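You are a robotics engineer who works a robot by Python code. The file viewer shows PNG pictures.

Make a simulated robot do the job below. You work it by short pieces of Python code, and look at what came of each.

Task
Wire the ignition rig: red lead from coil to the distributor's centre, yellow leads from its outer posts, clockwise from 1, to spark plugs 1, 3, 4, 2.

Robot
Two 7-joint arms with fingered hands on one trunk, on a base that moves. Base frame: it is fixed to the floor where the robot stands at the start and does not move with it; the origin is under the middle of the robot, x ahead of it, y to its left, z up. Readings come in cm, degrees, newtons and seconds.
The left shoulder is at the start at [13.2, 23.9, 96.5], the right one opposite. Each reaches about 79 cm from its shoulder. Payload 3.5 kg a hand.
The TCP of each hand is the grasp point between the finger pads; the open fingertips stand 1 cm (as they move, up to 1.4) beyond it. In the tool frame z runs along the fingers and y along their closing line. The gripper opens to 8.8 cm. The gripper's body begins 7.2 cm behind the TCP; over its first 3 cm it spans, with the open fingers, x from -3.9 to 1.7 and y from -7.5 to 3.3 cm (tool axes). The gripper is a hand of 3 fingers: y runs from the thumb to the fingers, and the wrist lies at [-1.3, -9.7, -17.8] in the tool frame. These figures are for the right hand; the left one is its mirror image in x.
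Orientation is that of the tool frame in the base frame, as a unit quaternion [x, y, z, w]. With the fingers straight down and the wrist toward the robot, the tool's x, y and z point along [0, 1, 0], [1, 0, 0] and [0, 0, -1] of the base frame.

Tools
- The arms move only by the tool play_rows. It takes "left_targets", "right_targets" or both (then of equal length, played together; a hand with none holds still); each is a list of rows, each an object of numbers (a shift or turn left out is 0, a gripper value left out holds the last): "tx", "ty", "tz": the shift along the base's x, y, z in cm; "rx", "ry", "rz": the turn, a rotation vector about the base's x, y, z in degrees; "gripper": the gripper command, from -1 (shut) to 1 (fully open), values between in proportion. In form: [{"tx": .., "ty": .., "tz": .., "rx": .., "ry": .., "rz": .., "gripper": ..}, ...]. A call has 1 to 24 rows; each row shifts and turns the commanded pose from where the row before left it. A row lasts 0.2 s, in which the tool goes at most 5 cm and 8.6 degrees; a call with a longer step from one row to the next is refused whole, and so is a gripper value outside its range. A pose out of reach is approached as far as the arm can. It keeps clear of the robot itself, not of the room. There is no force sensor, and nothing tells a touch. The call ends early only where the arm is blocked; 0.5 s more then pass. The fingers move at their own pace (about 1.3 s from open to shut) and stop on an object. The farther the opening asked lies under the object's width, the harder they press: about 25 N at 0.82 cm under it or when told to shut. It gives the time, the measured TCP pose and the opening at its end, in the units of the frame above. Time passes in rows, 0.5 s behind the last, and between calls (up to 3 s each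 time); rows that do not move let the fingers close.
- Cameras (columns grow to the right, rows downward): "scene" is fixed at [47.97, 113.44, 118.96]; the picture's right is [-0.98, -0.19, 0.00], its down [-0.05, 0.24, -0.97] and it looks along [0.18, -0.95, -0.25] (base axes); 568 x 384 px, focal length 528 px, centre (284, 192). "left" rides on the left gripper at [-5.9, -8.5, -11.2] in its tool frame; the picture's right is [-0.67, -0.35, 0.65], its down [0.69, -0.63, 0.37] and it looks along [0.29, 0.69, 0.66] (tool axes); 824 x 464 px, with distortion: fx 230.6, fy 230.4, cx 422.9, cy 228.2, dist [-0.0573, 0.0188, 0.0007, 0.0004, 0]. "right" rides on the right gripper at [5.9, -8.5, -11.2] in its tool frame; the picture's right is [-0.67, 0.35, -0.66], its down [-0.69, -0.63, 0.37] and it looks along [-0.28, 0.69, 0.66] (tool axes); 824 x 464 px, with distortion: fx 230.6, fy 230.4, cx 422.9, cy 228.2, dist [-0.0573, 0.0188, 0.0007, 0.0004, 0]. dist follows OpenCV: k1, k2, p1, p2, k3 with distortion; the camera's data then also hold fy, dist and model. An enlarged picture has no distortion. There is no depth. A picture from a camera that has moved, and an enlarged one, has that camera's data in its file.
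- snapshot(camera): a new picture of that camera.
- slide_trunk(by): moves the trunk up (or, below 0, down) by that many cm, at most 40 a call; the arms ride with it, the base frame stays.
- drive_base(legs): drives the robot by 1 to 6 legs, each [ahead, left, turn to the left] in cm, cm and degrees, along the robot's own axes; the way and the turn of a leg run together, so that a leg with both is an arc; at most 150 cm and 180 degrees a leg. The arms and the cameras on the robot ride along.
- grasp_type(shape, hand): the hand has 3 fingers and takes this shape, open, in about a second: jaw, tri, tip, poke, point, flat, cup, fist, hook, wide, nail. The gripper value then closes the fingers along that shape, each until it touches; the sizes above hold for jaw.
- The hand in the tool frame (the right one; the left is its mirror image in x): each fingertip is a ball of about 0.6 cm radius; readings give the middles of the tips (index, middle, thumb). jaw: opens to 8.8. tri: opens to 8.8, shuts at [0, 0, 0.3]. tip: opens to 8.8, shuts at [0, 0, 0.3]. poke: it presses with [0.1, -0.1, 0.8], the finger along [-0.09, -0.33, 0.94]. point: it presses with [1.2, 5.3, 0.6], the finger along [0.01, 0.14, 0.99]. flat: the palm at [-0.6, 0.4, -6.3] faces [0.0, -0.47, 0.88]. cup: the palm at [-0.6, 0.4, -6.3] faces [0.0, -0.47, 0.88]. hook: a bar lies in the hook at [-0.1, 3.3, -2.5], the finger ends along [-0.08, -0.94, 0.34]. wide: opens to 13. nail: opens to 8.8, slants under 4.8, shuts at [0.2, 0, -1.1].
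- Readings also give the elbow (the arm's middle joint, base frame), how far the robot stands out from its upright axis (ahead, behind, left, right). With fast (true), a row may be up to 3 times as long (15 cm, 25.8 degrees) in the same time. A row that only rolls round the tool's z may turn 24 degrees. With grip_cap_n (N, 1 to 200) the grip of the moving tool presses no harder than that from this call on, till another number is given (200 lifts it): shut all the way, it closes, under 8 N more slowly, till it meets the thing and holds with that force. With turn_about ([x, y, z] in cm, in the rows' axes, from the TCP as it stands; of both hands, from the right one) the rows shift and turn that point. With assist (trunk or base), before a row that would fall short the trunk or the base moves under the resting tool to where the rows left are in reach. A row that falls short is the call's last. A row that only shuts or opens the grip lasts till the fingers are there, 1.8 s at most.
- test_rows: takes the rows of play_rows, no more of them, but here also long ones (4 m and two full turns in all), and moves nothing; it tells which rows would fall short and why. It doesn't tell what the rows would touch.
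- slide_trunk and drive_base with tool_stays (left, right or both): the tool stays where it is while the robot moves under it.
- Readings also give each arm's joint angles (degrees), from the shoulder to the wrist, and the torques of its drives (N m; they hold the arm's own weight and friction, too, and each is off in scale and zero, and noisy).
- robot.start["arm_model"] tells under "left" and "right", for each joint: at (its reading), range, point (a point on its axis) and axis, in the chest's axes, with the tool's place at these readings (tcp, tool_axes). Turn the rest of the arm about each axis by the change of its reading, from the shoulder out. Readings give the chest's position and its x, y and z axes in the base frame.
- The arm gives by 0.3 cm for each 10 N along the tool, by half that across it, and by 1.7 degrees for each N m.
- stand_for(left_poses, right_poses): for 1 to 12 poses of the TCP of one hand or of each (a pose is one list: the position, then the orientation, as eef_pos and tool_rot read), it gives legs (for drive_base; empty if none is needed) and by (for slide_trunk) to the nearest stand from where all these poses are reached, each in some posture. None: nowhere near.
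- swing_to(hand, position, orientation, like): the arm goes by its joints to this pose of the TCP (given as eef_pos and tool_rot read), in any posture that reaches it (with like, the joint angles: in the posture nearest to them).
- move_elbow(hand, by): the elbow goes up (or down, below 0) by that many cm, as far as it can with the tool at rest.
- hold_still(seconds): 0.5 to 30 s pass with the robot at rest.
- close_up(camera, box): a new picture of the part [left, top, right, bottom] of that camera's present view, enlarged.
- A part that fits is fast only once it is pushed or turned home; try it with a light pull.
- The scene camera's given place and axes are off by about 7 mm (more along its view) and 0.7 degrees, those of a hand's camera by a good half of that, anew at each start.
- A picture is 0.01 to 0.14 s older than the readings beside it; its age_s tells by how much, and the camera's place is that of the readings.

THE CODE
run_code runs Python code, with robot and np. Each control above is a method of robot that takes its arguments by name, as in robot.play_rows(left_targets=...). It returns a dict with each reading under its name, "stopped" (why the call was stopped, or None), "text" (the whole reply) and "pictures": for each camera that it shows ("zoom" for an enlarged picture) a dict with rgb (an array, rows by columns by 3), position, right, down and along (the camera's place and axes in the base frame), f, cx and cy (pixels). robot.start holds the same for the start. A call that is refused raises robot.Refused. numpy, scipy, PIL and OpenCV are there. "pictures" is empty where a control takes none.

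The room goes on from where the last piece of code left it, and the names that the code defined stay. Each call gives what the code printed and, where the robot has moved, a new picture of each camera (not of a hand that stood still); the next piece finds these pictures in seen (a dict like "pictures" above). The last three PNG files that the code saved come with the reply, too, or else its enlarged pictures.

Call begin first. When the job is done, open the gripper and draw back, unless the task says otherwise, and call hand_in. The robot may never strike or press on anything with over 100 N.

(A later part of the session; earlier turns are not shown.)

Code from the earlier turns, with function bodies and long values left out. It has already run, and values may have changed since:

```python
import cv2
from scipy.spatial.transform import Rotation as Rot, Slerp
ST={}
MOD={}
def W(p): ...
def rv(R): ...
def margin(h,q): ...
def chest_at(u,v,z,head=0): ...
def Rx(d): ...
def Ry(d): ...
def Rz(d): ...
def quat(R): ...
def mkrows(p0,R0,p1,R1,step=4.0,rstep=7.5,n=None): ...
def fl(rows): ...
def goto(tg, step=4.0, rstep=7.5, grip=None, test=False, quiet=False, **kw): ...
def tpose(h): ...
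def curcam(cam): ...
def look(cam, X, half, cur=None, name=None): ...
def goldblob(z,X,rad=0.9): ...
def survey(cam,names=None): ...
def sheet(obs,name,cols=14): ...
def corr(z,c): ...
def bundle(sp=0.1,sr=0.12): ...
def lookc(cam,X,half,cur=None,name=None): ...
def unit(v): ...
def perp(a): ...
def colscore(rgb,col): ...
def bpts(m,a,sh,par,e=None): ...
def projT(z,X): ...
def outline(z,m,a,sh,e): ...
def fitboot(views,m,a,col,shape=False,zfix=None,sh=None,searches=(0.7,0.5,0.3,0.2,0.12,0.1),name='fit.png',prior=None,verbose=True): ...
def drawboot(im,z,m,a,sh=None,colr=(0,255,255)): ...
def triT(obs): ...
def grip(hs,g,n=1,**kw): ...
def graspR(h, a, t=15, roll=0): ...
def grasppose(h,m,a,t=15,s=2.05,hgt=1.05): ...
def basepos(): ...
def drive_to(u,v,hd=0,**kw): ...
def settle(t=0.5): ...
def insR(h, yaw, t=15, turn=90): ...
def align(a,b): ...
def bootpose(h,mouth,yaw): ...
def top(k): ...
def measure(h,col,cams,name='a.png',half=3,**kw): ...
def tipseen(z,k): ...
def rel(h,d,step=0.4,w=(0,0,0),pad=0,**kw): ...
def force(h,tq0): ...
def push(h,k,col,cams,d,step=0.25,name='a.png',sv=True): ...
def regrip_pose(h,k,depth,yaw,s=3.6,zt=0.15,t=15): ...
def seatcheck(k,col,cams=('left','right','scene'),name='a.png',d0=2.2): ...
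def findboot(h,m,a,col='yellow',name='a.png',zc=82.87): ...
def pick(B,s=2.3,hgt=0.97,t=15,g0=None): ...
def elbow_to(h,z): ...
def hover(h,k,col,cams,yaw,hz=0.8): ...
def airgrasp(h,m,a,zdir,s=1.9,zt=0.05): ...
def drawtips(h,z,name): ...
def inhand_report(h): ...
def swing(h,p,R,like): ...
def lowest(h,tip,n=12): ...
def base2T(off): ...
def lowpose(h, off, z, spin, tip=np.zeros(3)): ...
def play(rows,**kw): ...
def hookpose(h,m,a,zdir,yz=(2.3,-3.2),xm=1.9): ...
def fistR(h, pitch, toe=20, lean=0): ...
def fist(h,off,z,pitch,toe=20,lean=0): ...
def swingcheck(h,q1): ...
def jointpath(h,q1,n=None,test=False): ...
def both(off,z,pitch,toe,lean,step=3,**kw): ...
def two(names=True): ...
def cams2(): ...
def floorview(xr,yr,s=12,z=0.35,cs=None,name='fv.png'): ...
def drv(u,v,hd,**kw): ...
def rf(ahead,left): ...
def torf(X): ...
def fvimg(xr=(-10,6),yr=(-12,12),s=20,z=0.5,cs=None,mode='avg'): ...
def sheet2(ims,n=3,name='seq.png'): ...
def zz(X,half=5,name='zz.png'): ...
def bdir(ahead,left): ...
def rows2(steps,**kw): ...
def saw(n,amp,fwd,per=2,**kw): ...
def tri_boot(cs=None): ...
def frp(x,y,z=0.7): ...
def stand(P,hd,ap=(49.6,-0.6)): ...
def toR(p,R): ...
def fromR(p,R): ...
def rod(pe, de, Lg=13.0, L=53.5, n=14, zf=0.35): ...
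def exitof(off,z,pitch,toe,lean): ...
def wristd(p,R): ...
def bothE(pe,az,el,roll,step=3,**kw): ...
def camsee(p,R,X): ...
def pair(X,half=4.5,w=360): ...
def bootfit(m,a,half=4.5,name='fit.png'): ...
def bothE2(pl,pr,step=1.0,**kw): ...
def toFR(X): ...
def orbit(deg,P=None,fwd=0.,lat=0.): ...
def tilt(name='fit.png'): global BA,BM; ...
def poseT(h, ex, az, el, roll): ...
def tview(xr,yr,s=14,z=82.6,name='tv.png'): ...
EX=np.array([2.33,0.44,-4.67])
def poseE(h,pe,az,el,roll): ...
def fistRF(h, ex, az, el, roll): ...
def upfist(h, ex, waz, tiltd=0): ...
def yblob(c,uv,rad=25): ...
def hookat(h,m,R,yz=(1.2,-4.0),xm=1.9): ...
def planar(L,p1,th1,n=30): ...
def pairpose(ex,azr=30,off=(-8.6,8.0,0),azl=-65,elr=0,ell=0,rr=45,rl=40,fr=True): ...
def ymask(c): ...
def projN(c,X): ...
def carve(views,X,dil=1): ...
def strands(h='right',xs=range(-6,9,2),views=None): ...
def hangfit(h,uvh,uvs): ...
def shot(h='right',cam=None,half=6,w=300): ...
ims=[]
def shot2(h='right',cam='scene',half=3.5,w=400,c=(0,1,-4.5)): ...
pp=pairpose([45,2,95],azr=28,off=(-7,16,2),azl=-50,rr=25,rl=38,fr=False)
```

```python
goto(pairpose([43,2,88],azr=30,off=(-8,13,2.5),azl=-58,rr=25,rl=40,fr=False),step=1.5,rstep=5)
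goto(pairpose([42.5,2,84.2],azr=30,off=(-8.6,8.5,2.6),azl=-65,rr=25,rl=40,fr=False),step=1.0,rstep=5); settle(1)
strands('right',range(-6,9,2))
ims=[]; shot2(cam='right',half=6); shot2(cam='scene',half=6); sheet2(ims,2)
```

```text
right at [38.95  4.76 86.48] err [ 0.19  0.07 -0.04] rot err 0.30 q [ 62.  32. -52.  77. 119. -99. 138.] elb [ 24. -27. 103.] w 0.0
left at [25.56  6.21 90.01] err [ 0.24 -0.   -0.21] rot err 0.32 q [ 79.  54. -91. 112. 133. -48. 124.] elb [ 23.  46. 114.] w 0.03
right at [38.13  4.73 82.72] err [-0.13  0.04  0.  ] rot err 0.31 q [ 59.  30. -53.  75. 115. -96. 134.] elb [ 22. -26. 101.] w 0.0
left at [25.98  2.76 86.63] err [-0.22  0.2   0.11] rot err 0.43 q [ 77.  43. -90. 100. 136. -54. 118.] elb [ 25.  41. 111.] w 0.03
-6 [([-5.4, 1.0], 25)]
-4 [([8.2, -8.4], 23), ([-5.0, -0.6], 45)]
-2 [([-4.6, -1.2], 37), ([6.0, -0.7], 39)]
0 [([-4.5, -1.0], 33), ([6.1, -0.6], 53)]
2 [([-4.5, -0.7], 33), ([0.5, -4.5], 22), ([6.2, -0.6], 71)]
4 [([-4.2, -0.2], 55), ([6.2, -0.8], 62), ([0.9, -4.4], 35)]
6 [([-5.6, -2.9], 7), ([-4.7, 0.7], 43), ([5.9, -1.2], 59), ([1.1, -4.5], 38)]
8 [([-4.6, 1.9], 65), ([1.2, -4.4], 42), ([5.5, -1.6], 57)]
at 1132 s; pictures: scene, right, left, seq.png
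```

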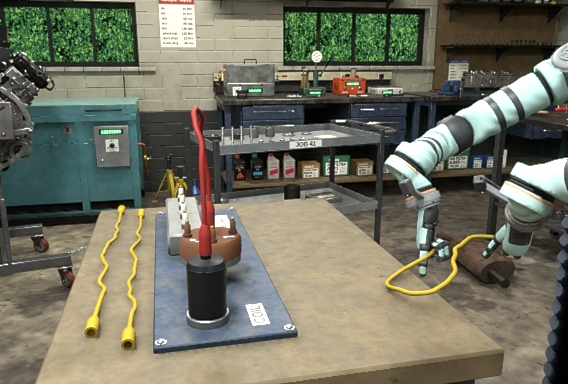

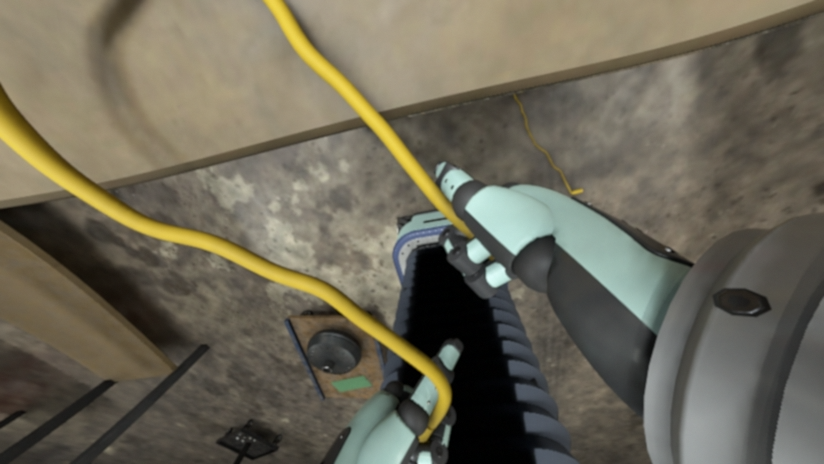

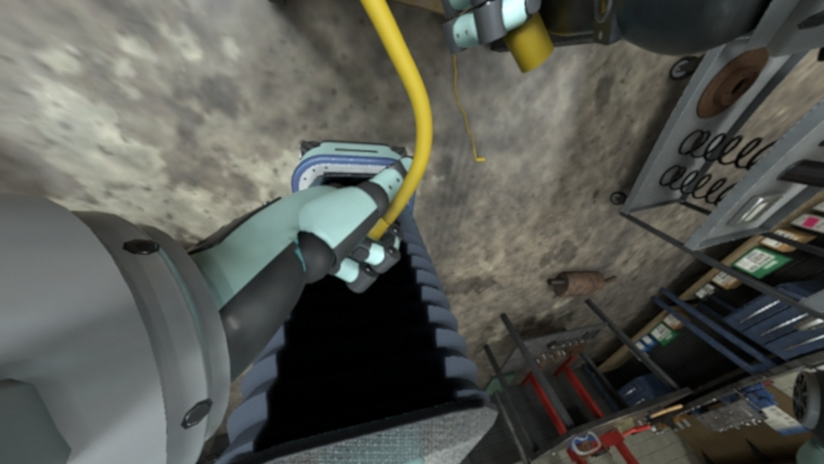

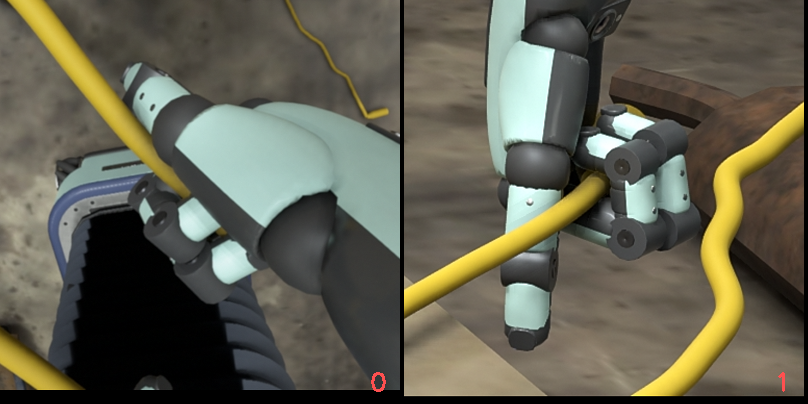

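```python
pr_,Rr_=tpose('right'); pl_,Rl_=tpose('left')
ims=[]
for d in [(0,1.6,-3.0),(0,2.8,-4.6)]:
    goto({'left':(pl_+Rr_@np.array(d),Rl_)},step=1,quiet=True); settle(0.5)
    shot2(cam='right',half=6); shot2(cam='scene',half=6); strands('right',range(-4,7,2)); print()
sheet2(ims,2)
```

```text
-4 [([-3.8, -3.6], 54), ([8.1, -8.4], 22)]
-2 [([-3.5, -4.3], 32), ([1.6, -3.7], 1)]
0 [([-3.7, -4.0], 36), ([3.0, -2.8], 34)]
2 [([-3.9, -3.8], 34), ([3.3, -2.6], 59), ([0.5, -4.5], 24)]
4 [([-3.6, -2.5], 95), ([0.9, -4.4], 34), ([3.5, -2.6], 49)]
6 [([-4.4, -1.5], 97), ([1.1, -4.5], 41), ([3.5, -2.8], 55)]

-4 [([8.3, -8.3], 34), ([-2.7, -5.1], 56)]
-2 [([-2.5, -6.1], 29)]
0 [([-2.1, -5.1], 10), ([-2.9, -5.8], 32)]
2 [([0.7, -4.4], 35), ([-2.6, -4.8], 99)]
4 [([1.2, -4.2], 60), ([-3.1, -4.2], 131)]
6 [([-4.3, -3.5], 121), ([1.4, -4.3], 63)]
at 1135 s; pictures: scene, left, seq.png
```

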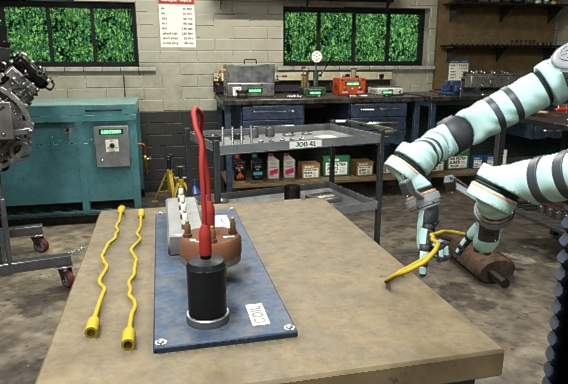

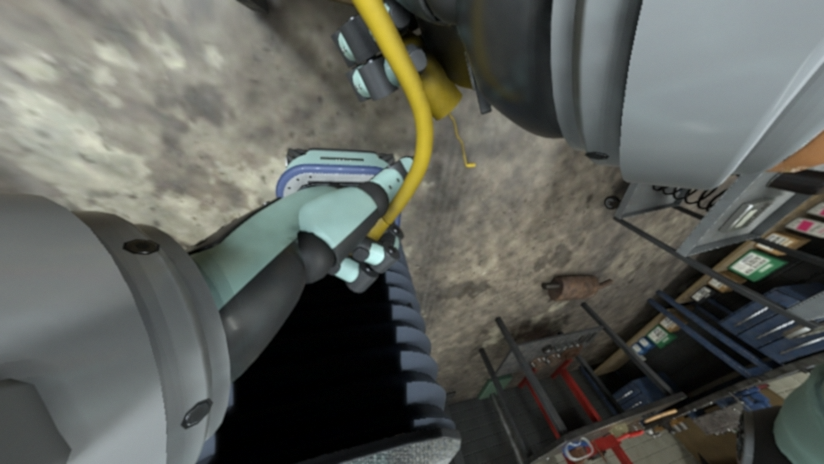

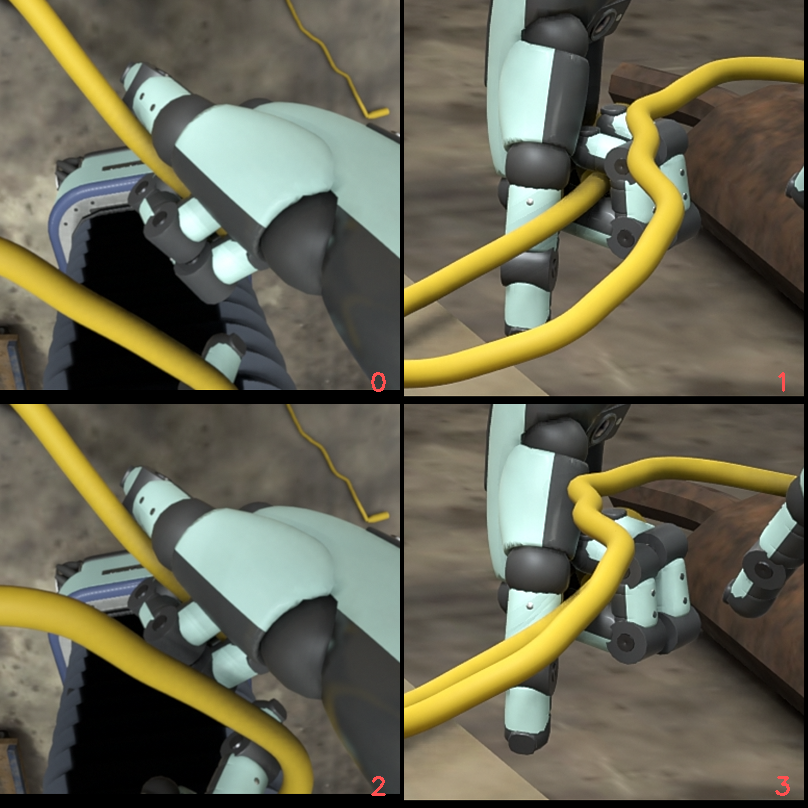

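```python
ims=[]
for d in [(0,4.2,-5.0),(0,5.4,-4.7)]:
    r=goto({'left':(pl_+Rr_@np.array(d),Rl_)},step=0.7); settle(0.5)
    shot2(cam='right',half=6); shot2(cam='scene',half=6); shot2(cam='left',half=6); strands('right',range(-4,7,2)); print()
sheet2(ims,3)
```

```text
left at [29.24 -2.52 84.77] err [ 0.02  0.14 -0.05] rot err 0.67 q [ 77.  31. -89.  84. 139. -57. 117.] elb [ 26.  36. 108.] w 0.03
-4 [([8.1, -8.4], 22), ([-1.5, -5.1], 55)]
-2 [([-1.3, -6.0], 31), ([1.4, -3.6], 19)]
0 [([2.8, -2.9], 32), ([0.5, -3.3], 102), ([-1.6, -5.6], 33), ([-0.6, -5.1], 1)]
2 [([3.2, -2.7], 59), ([0.5, -4.5], 22), ([-0.7, -3.6], 198), ([-1.3, -5.8], 7)]
4 [([3.4, -2.7], 48), ([0.9, -4.4], 33), ([-2.0, -4.0], 94), ([-0.3, -1.6], 75)]
6 [([-2.8, -2.3], 176), ([3.4, -2.9], 51), ([1.1, -4.5], 40)]

left at [29.37 -2.83 83.77] err [0.05 0.01 0.17] rot err 0.30 q [ 76.  29. -88.  81. 139. -58. 115.] elb [ 26.  35. 107.] w 0.03
-4 [([-1.0, -4.9], 52), ([8.2, -8.4], 23)]
-2 [([-1.3, -6.0], 25), ([0.2, -4.6], 24)]
0 [([1.9, -3.6], 17), ([-1.0, -4.5], 125)]
2 [([-1.7, -4.1], 168), ([2.3, -3.4], 52), ([0.5, -4.5], 23)]
4 [([-2.1, -3.4], 6), ([-2.6, -3.3], 140), ([0.9, -4.4], 34), ([2.5, -3.3], 47)]
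6 [([-3.9, -2.7], 144), ([-3.3, -2.6], 1), ([1.1, -4.5], 39), ([2.6, -3.5], 48)]
at 1138 s; pictures: scene, left, seq.png
```

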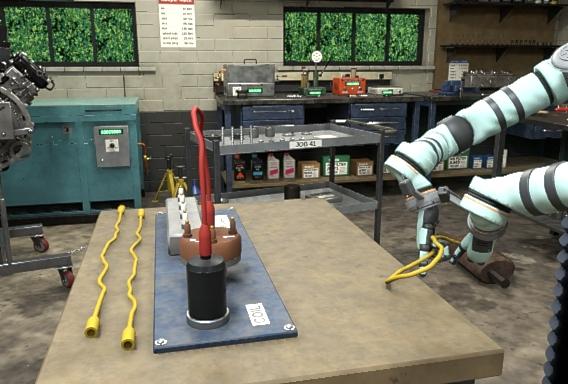

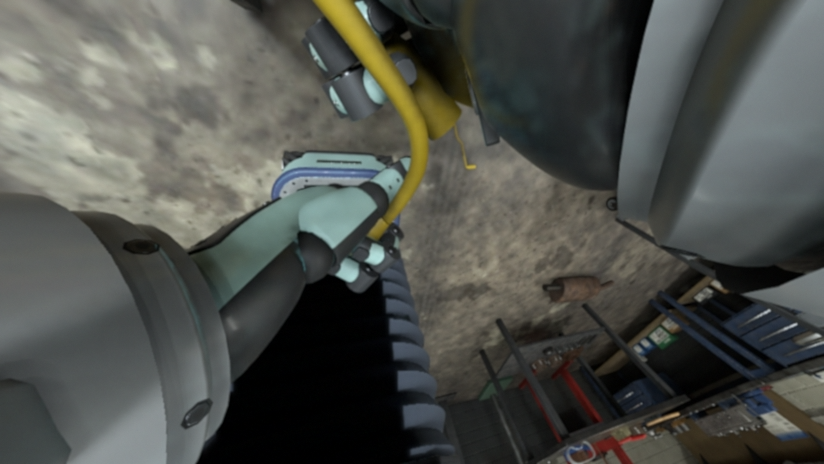

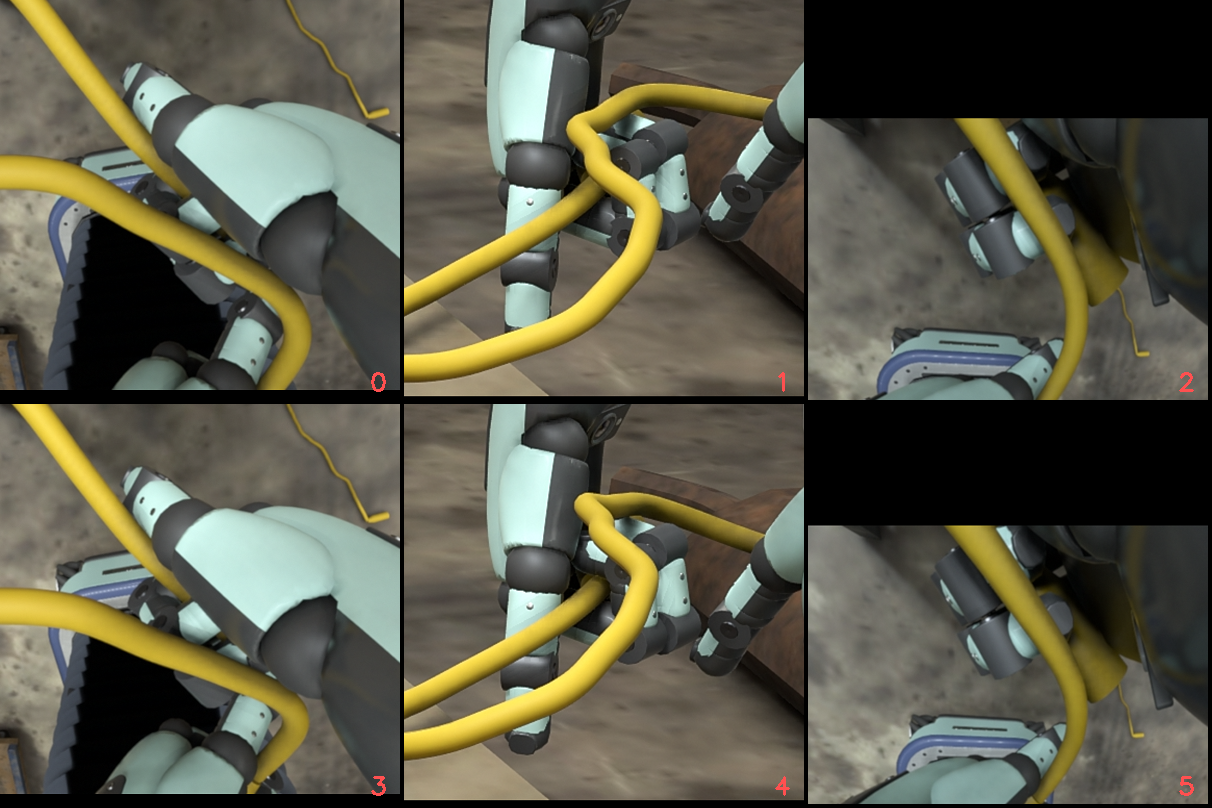

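```python
def lin_r(pt):
    pl,Rl=tpose('left'); pr,Rr=tpose('right'); return (pl+Rl@np.array(pt,float)-pr)@Rr
print('left thumb',lin_r(ST['left_fingertips'][2]),'exit',lin_r(EX*[-1,1,1]),'cam',lin_r([-5.9,-8.5,-11.2]))
ims=[]
for d in [(0,4.0,-5.0),(-0.5,3.7,-6.4),(-0.5,4.9,-6.2)]:
    r=goto({'left':(pl_+Rr_@np.array(d),Rl_)},step=0.7); settle(0.5)
    if d[2]<-6:
        shot2(cam='right',half=6); shot2(cam='scene',half=6); shot2(cam='left',half=6)
print('left thumb',lin_r(ST['left_fingertips'][2]),'exit',lin_r(EX*[-1,1,1]),'cam',lin_r([-5.9,-8.5,-11.2]))
sheet2(ims,3)
```

```text
left thumb [-5.88  3.91 -2.93] exit [-6.09 -0.32 -2.66] cam [-0.01 -8.88 -7.66]
left at [29.1  -2.59 84.73] err [-0.07 -0.   -0.27] rot err 0.36 q [ 77.  31. -88.  84. 138. -58. 116.] elb [ 26.  35. 108.] w 0.03
left at [29.37 -3.87 85.85] err [ 0.04 -0.03  0.01] rot err 0.41 q [ 79.  30. -88.  84. 139. -58. 118.] elb [ 26.  34. 109.] w 0.03
left at [29.29 -4.04 84.79] err [-0.19  0.06  0.13] rot err 0.16 q [ 78.  28. -89.  82. 140. -57. 116.] elb [ 26.  34. 109.] w 0.03
left thumb [-6.55  3.29 -4.25] exit [-6.79 -0.93 -3.99] cam [-0.78 -9.53 -9.01]
at 1144 s; pictures: scene, left, seq.png
```

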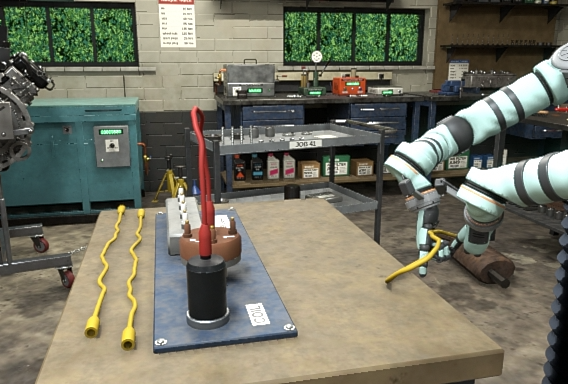

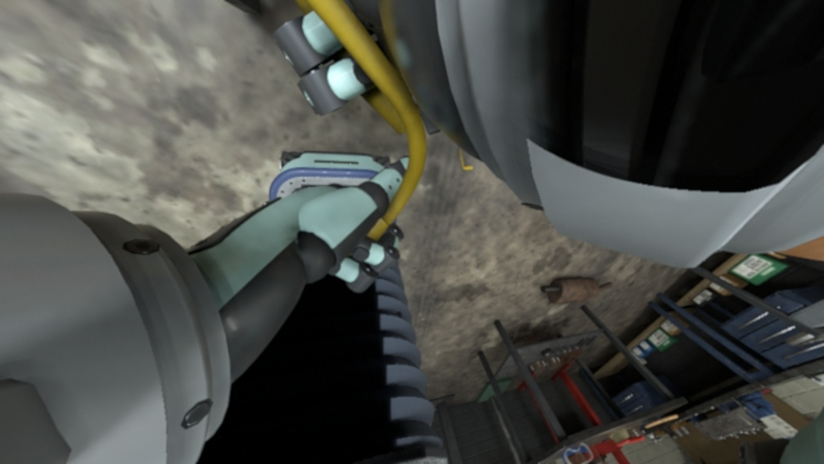

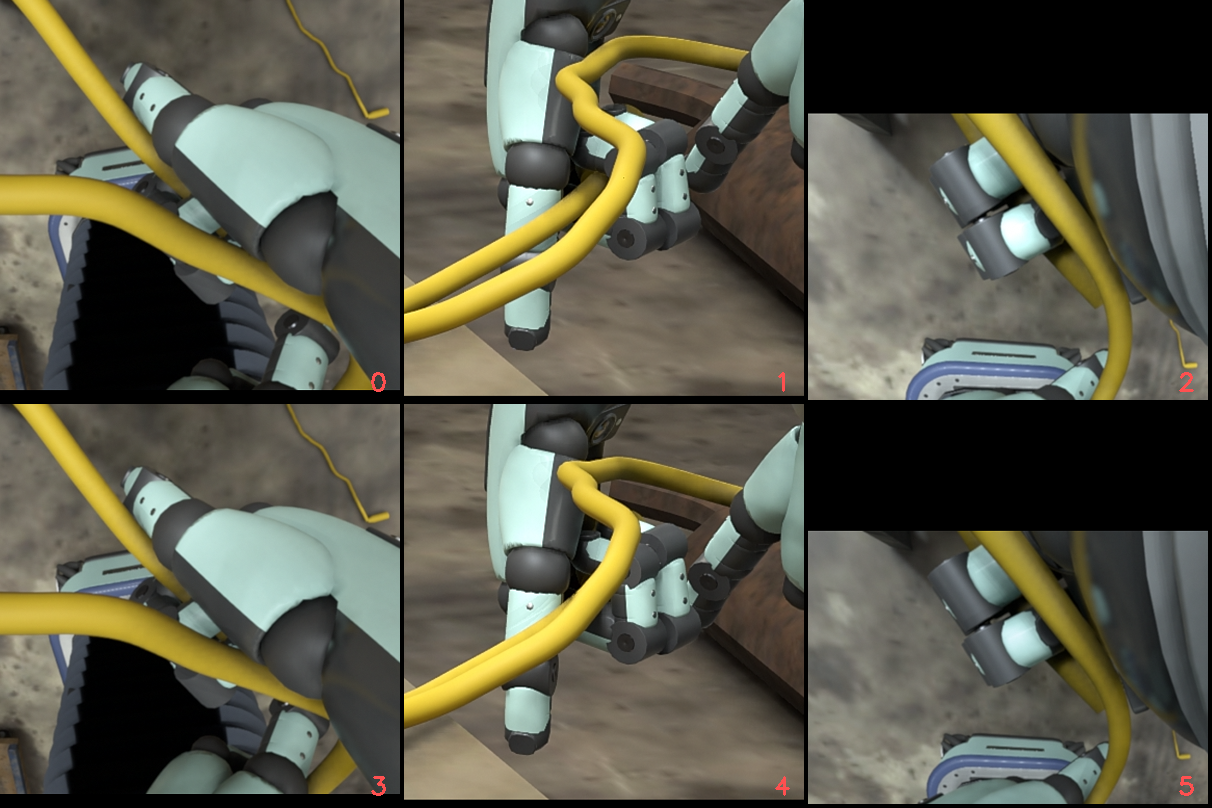

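```python
ims=[]
goto({'left':(pl_+Rr_@np.array((-0.5,5.8,-5.9)),Rl_)},step=0.7)
grip(['right'],-0.55,3); settle(0.5)
shot2(cam='right',half=6); shot2(cam='scene',half=6); shot2(cam='left',half=6); print(ST['right_fingertips'])
sheet2(ims,3)
```

```text
left at [29.81 -4.28 83.8 ] err [ 0.28 -0.1   0.08] rot err 0.36 q [ 77.  27. -89.  79. 140. -58. 114.] elb [ 26.  33. 108.] w 0.03
[[0.52, 0.57, -3.71], [-0.81, 0.54, -3.57], [4.21, 4.11, -3.54]]
at 1147 s; pictures: scene, right, left, seq.png
```

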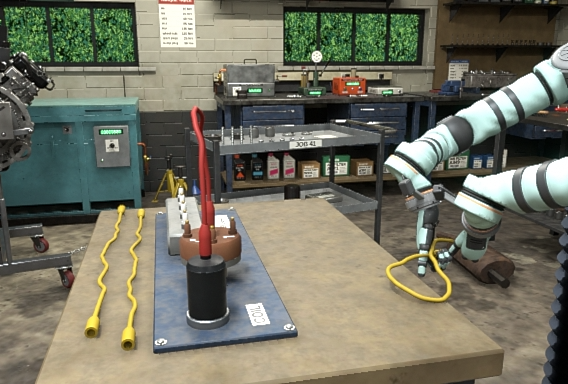

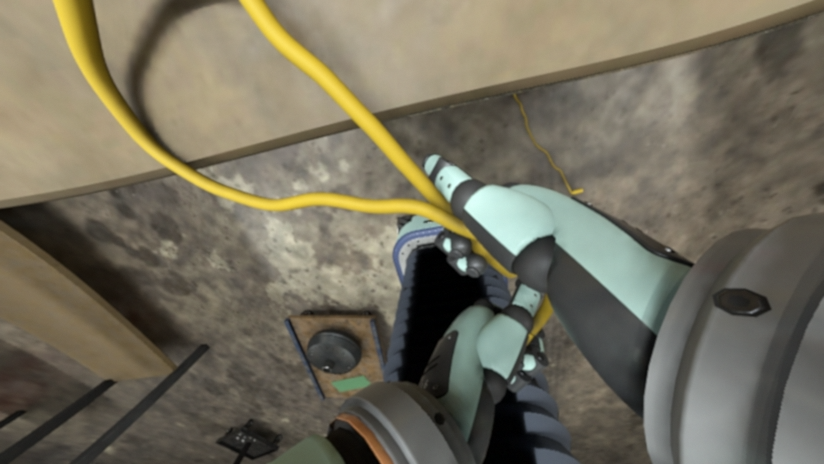

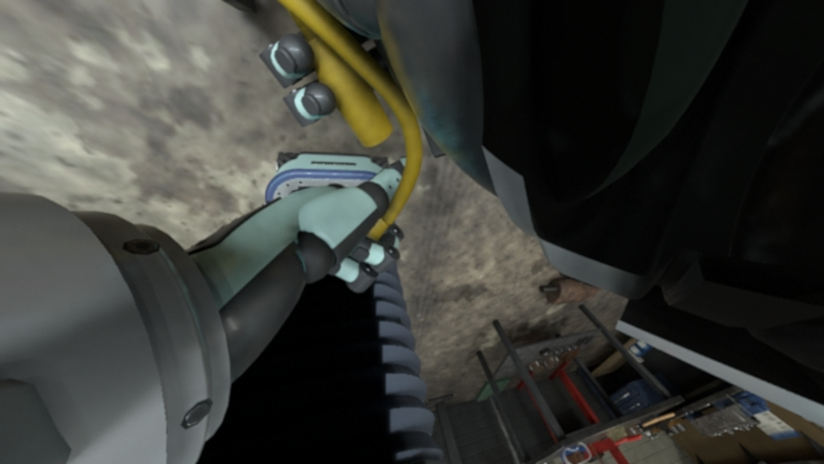

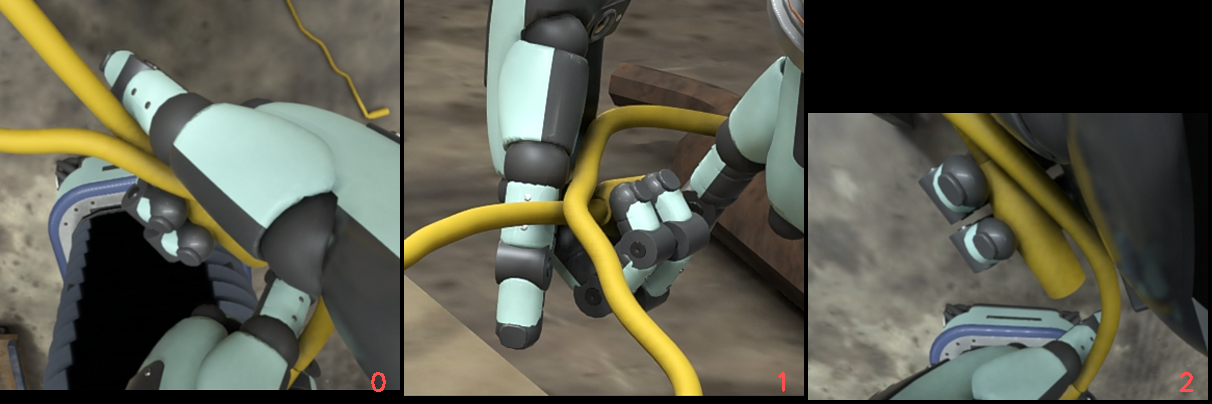

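```python
ims=[]
goto({'left':(pl_+Rr_@np.array((-0.8,7.0,-5.6)),Rl_)},step=0.5); settle(0.5)
shot2(cam='right',half=6); shot2(cam='scene',half=6); shot2(cam='left',half=6)
goto({'left':(pl_+Rr_@np.array((-0.8,8.0,-5.3)),Rl_)},step=0.5); settle(0.5)
shot2(cam='right',half=6); shot2(cam='scene',half=6); shot2(cam='left',half=6); print(ST['right_fingertips'])
sheet2(ims,3)
```

```text
left at [29.3  -4.42 82.5 ] err [-0.07  0.09  0.  ] rot err 0.43 q [ 76.  26. -90.  78. 139. -57. 114.] elb [ 26.  33. 107.] w 0.03
left at [29.47 -4.57 81.4 ] err [ 0.04  0.05 -0.06] rot err 0.18 q [ 75.  24. -89.  76. 139. -57. 112.] elb [ 26.  33. 106.] w 0.03
[[0.52, 0.57, -3.71], [-0.81, 0.54, -3.57], [4.21, 4.11, -3.54]]
at 1150 s; pictures: scene, left, seq.png
```

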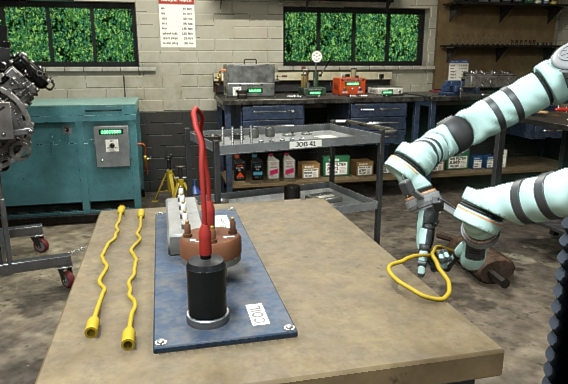

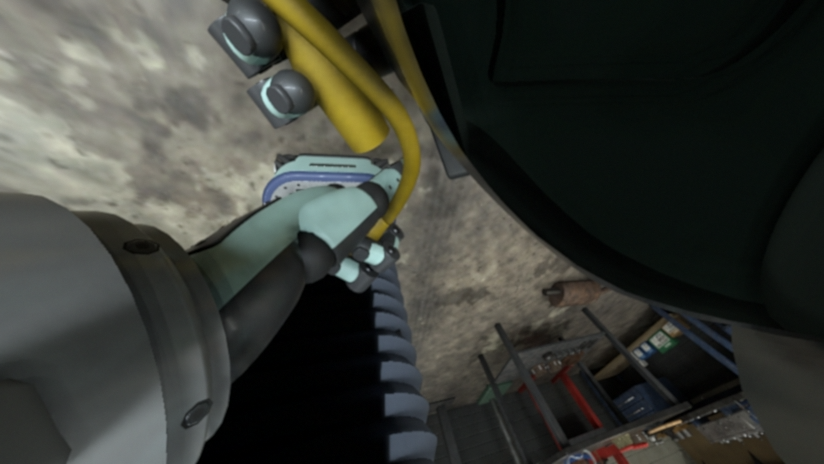

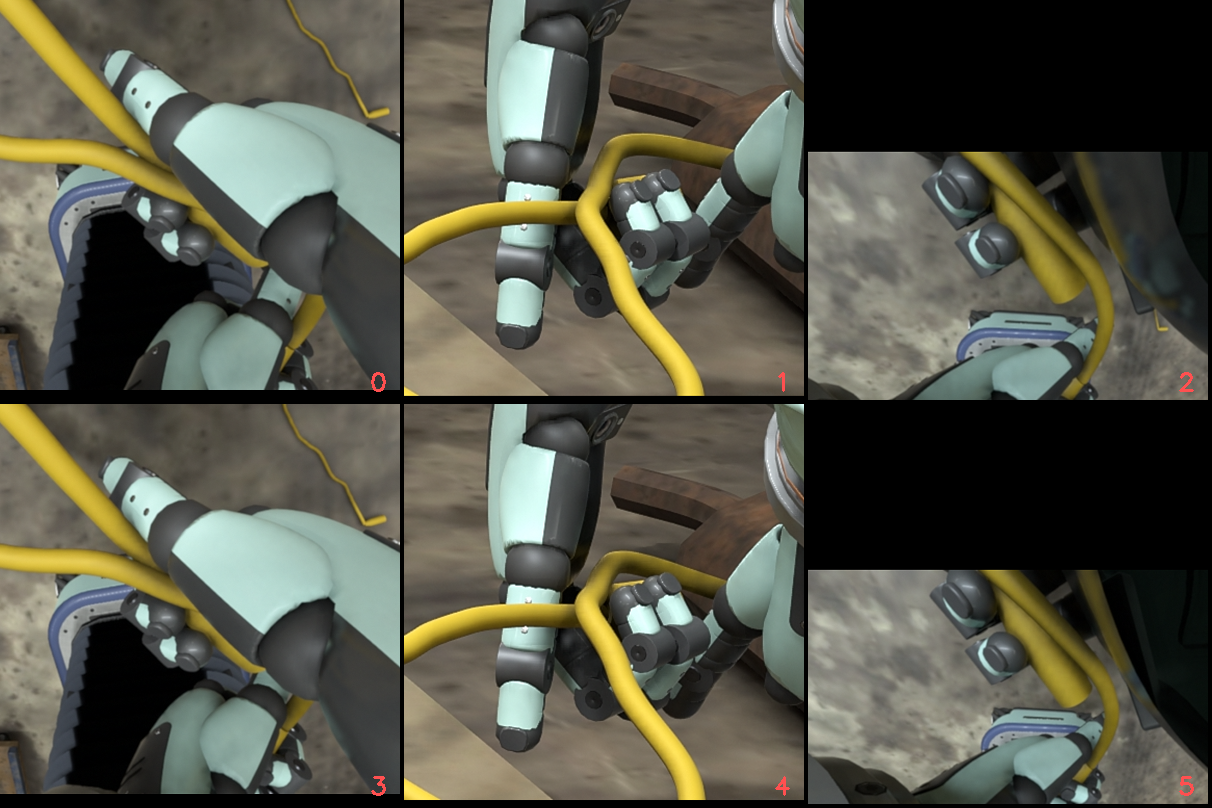

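```python
def rot_about(h,pt,axis,deg):
    p,R=tpose(h); M=Rot.from_rotvec(np.radians(deg)*unit(np.array(axis,float))).as_matrix(); return pt+M@(p-pt),M@R
pr,Rr=tpose('right'); pl,Rl=tpose('left')
cR=pr+Rr@np.array([0,0.8,-4.8]); exl=pl+Rl@(EX*[-1,1,1])
tR=rot_about('right',cR,Rr[:,0],8); tL=rot_about('left',exl,-Rl[:,0],-10)
print('cam rel',(tL[0]+tL[1]@np.array([-5.9,-8.5,-11.2])-tR[0])@tR[1], 'now',lin_r([-5.9,-8.5,-11.2]))
goto({'right':tR,'left':tL},step=0.5,rstep=2.5)
ims=[]
def shots3():
    shot2(cam='right',half=5); shot2(cam='scene',half=5); shot2(cam='left',half=5)
pr2,Rr2=tpose('right'); pl2,Rl2=tpose('left')
goto({'left':(pl2+Rr2@np.array((0,0.0,-1.0)),Rl2)},step=0.5)
grip(['right'],-0.35,3); settle(0.5); shots3()
goto({'left':(pl2+Rr2@np.array((0,1.3,-0.8)),Rl2)},step=0.5); settle(0.5); shots3()
print(lin_r([-5.9,-8.5,-11.2]),ST['right_fingertips'])
sheet2(ims,3)
```

```text
cam rel [ 0.51 -5.75 -6.12] now [-0.97 -6.17 -8.05]
right at [38.11  4.86 83.34] err [-0.05 -0.01  0.01] rot err 0.36 q [ 57.  29. -50.  71. 121. -96. 128.] elb [ 22. -26. 100.] w 0.87
left at [29.41 -4.5  82.21] err [-0.05  0.04  0.02] rot err 0.53 q [ 68.  23. -81.  69. 146. -66. 106.] elb [ 24.  33. 103.] w 0.03
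left at [29.85 -5.42 82.46] err [-0.05 -0.09 -0.02] rot err 0.20 q [ 66.  21. -77.  67. 143. -69. 108.] elb [ 24.  32. 102.] w 0.03
left at [29.88 -5.57 81.15] err [-0.1  -0.09 -0.03] rot err 0.08 q [ 65.  20. -77.  64. 143. -70. 107.] elb [ 24.  32. 101.] w 0.03
[ 0.41 -4.33 -6.98] [[0.52, 0.69, -3.41], [-0.84, 0.61, -3.09], [4.12, 4.12, -3.49]]
at 1156 s; pictures: scene, right, left, seq.png
```

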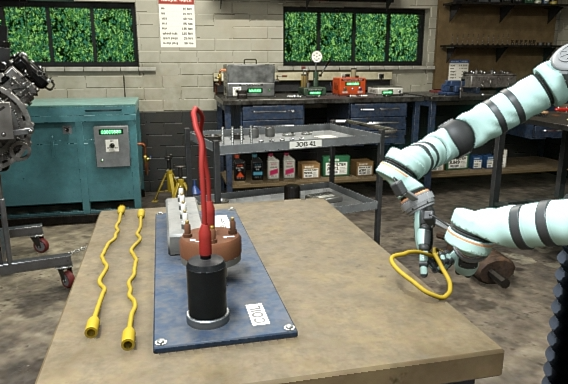

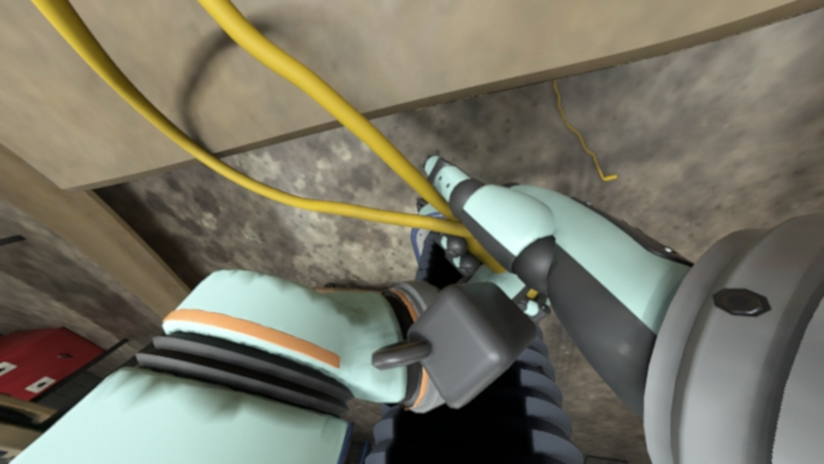

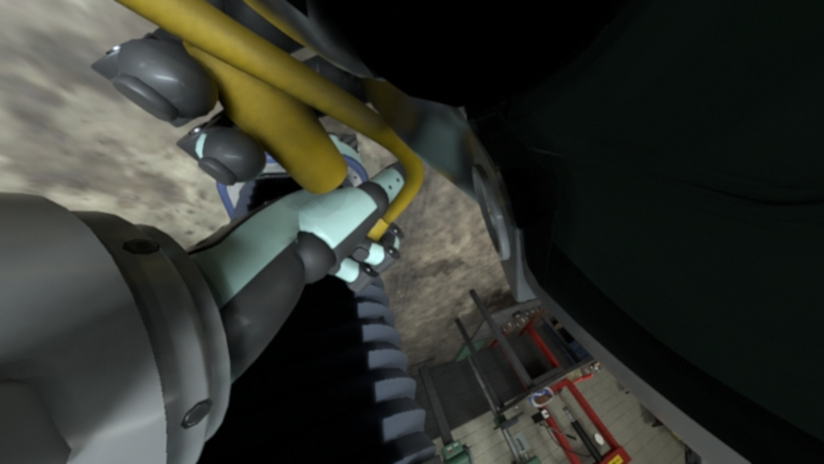

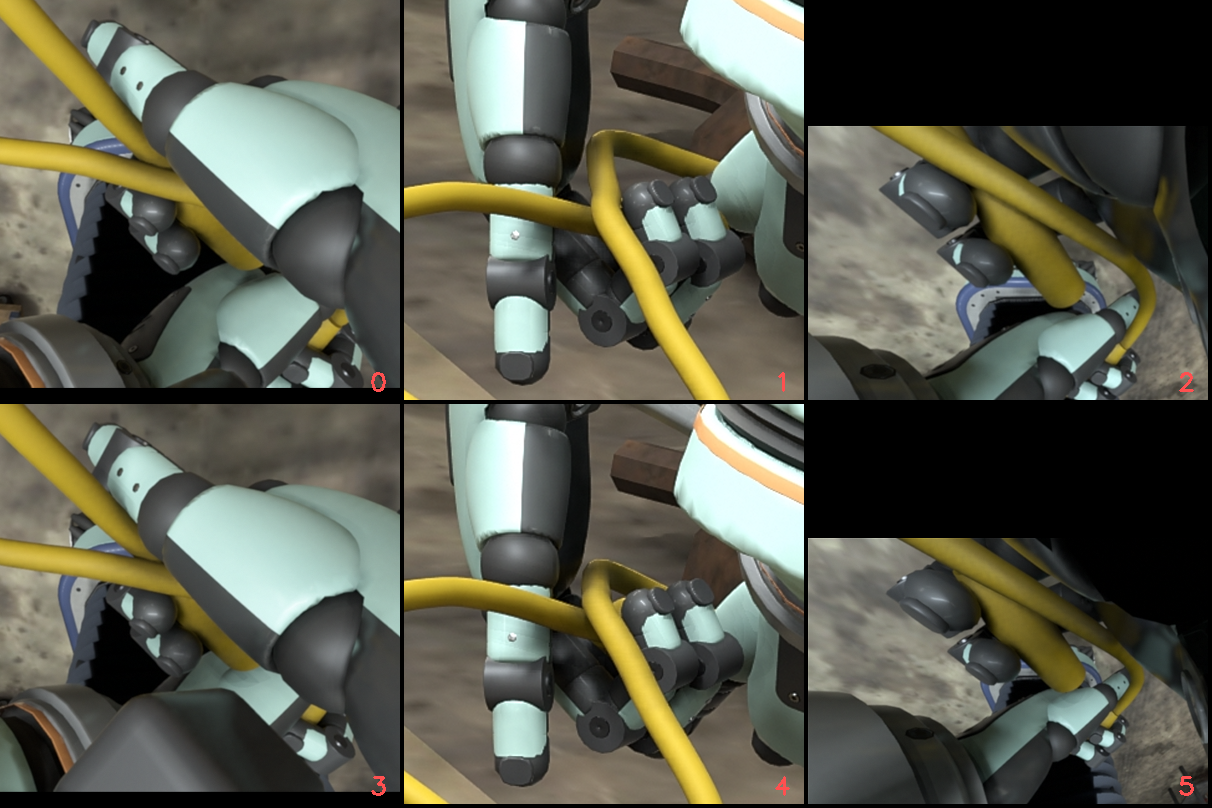

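```python
ims=[]
goto({'left':(pl2+Rr2@np.array((-0.3,2.2,-0.4)),Rl2)},step=0.5); settle(0.5); shots3()
grip(['right'],-1,3,grip_cap_n=25); settle(4); shots3()
print(lin_r([-5.9,-8.5,-11.2]),ST['right_fingertips'])
sheet2(ims,3)
```

```text
left at [29.74 -5.57 80.17] err [ 0.08 -0.06 -0.03] rot err 0.19 q [ 64.  19. -77.  63. 143. -70. 106.] elb [ 23.  31. 101.] w 0.03
[ 0.28 -3.4  -6.67] [[0.6, 0.06, -5.4], [-0.8, -0.21, -5.42], [4.1, 4.11, -3.53]]
at 1163 s; pictures: scene, right, left, seq.png
```

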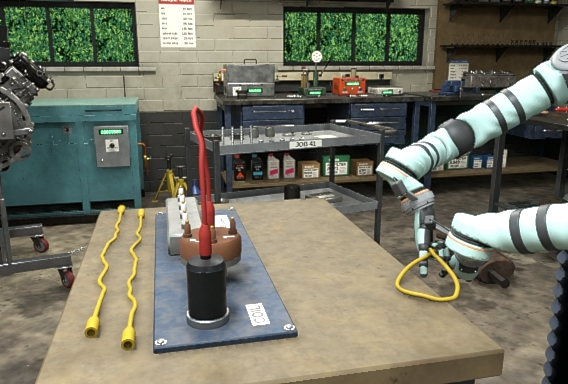

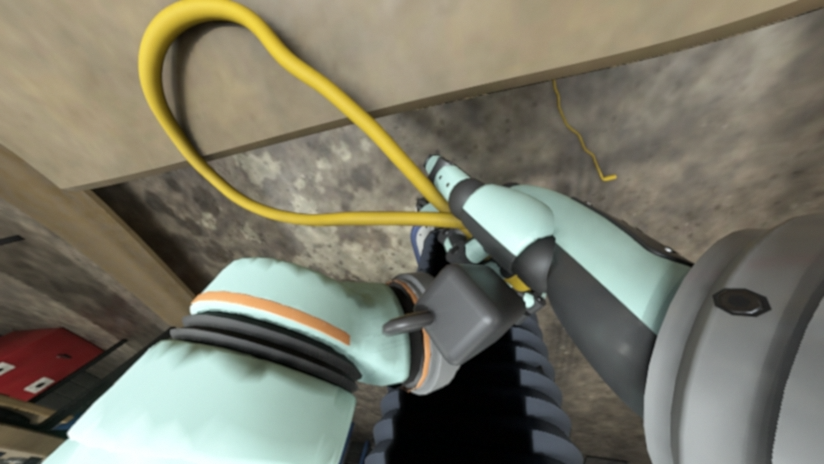

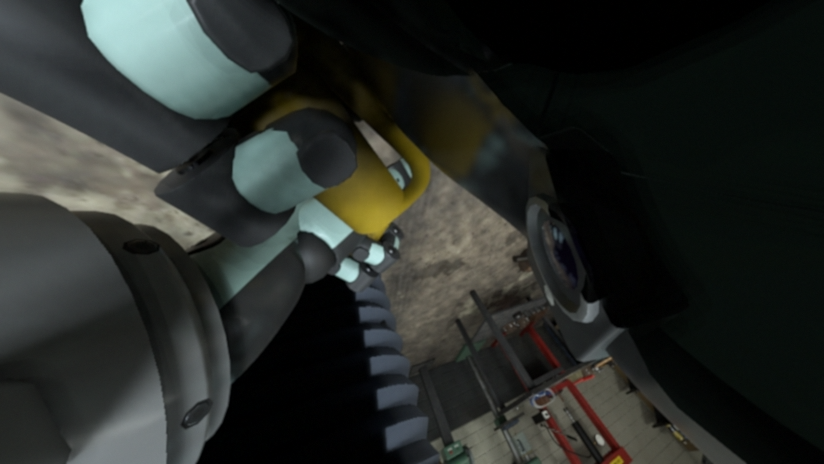

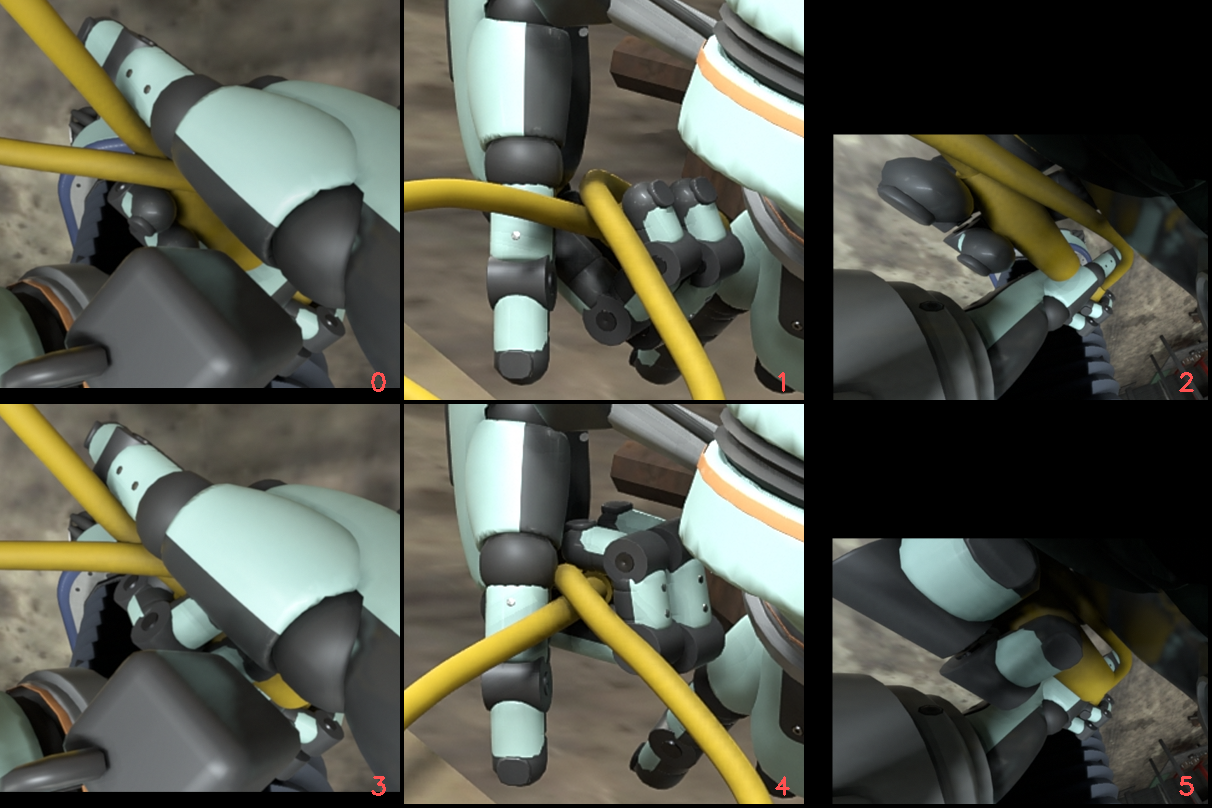

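```python
pl,Rl=tpose('left'); exl=pl+Rl@(EX*[-1,1,1])
tL=rot_about('left',exl,-Rl[:,0],18)
tL=(tL[0]+Rr2@np.array([-0.3,-1.2,0.8]),tL[1])
goto({'left':tL},step=0.4,rstep=2.5); print(lin_r([-5.9,-8.5,-11.2]))
ims=[]; shots3()
grip(['left'],1,3); settle(0.5); shots3()
sheet2(ims,3); print(ST['right_fingertips'])
```

```text
left at [29.05 -4.59 79.66] err [0.08 0.14 0.01] rot err 0.18 q [ 74.  23. -88.  77. 126. -59. 124.] elb [ 26.  32. 106.] w 0.03
[-2.52 -5.96 -7.45]
[[0.6, 0.06, -5.4], [-0.8, -0.21, -5.42], [4.1, 4.11, -3.53]]
at 1167 s; pictures: scene, left, seq.png
```

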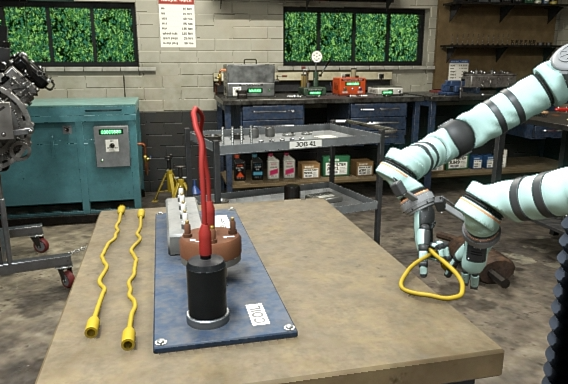

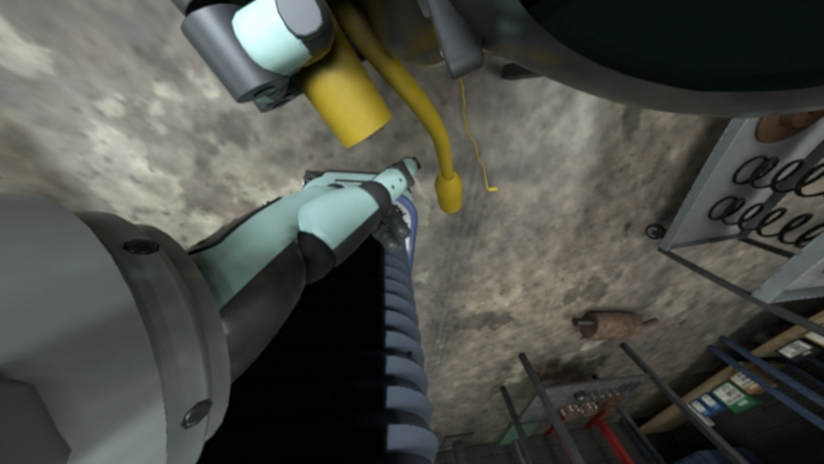

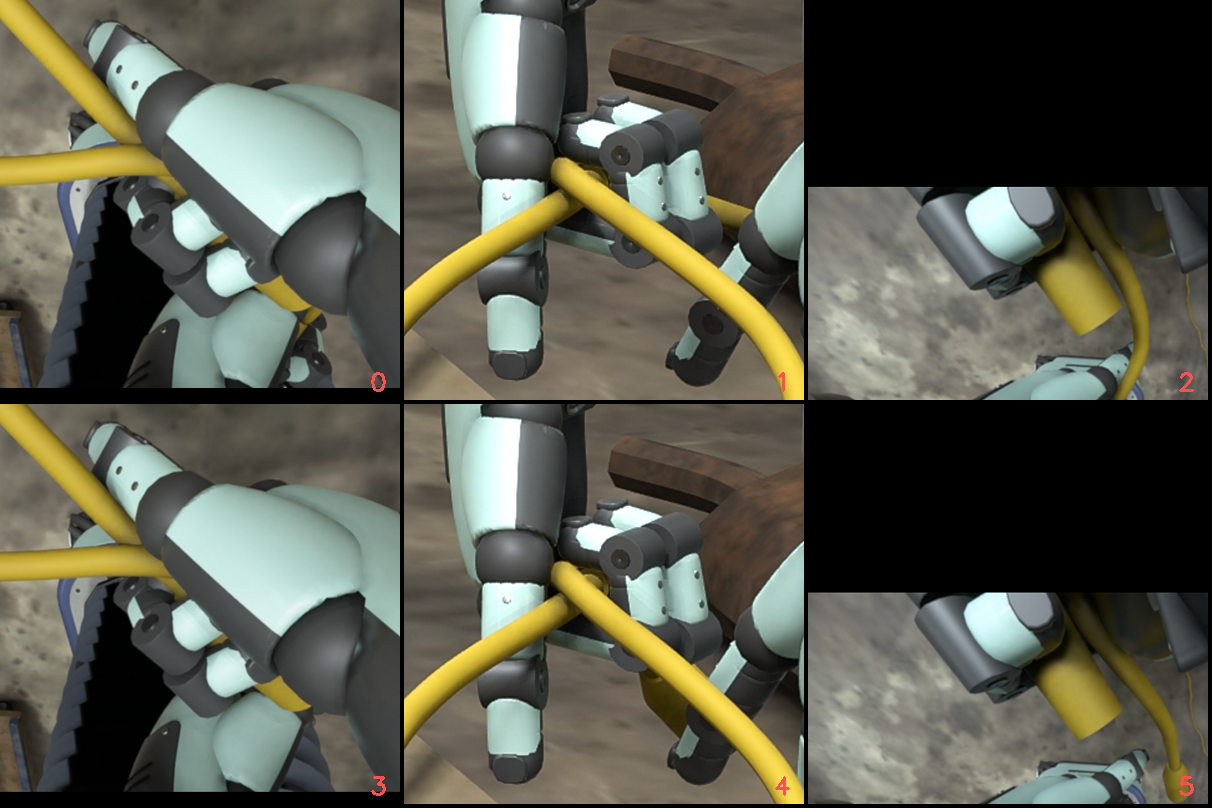

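```python
rel('left',[-3,8,0],step=1.5); rel('left',[0,14,10],step=3)
rel('right',[0,0,16],step=2); settle(1.5)
print(ST['right_fingertips'])
p,R=tpose('right'); lookc('scene',p+R@np.array([5,2,0.]),14,name='z.png')
```

```text
[[0.6, 0.06, -5.4], [-0.8, -0.21, -5.42], [4.1, 4.11, -3.53]]
at 1174 s; pictures: scene, right, left, z.png
```

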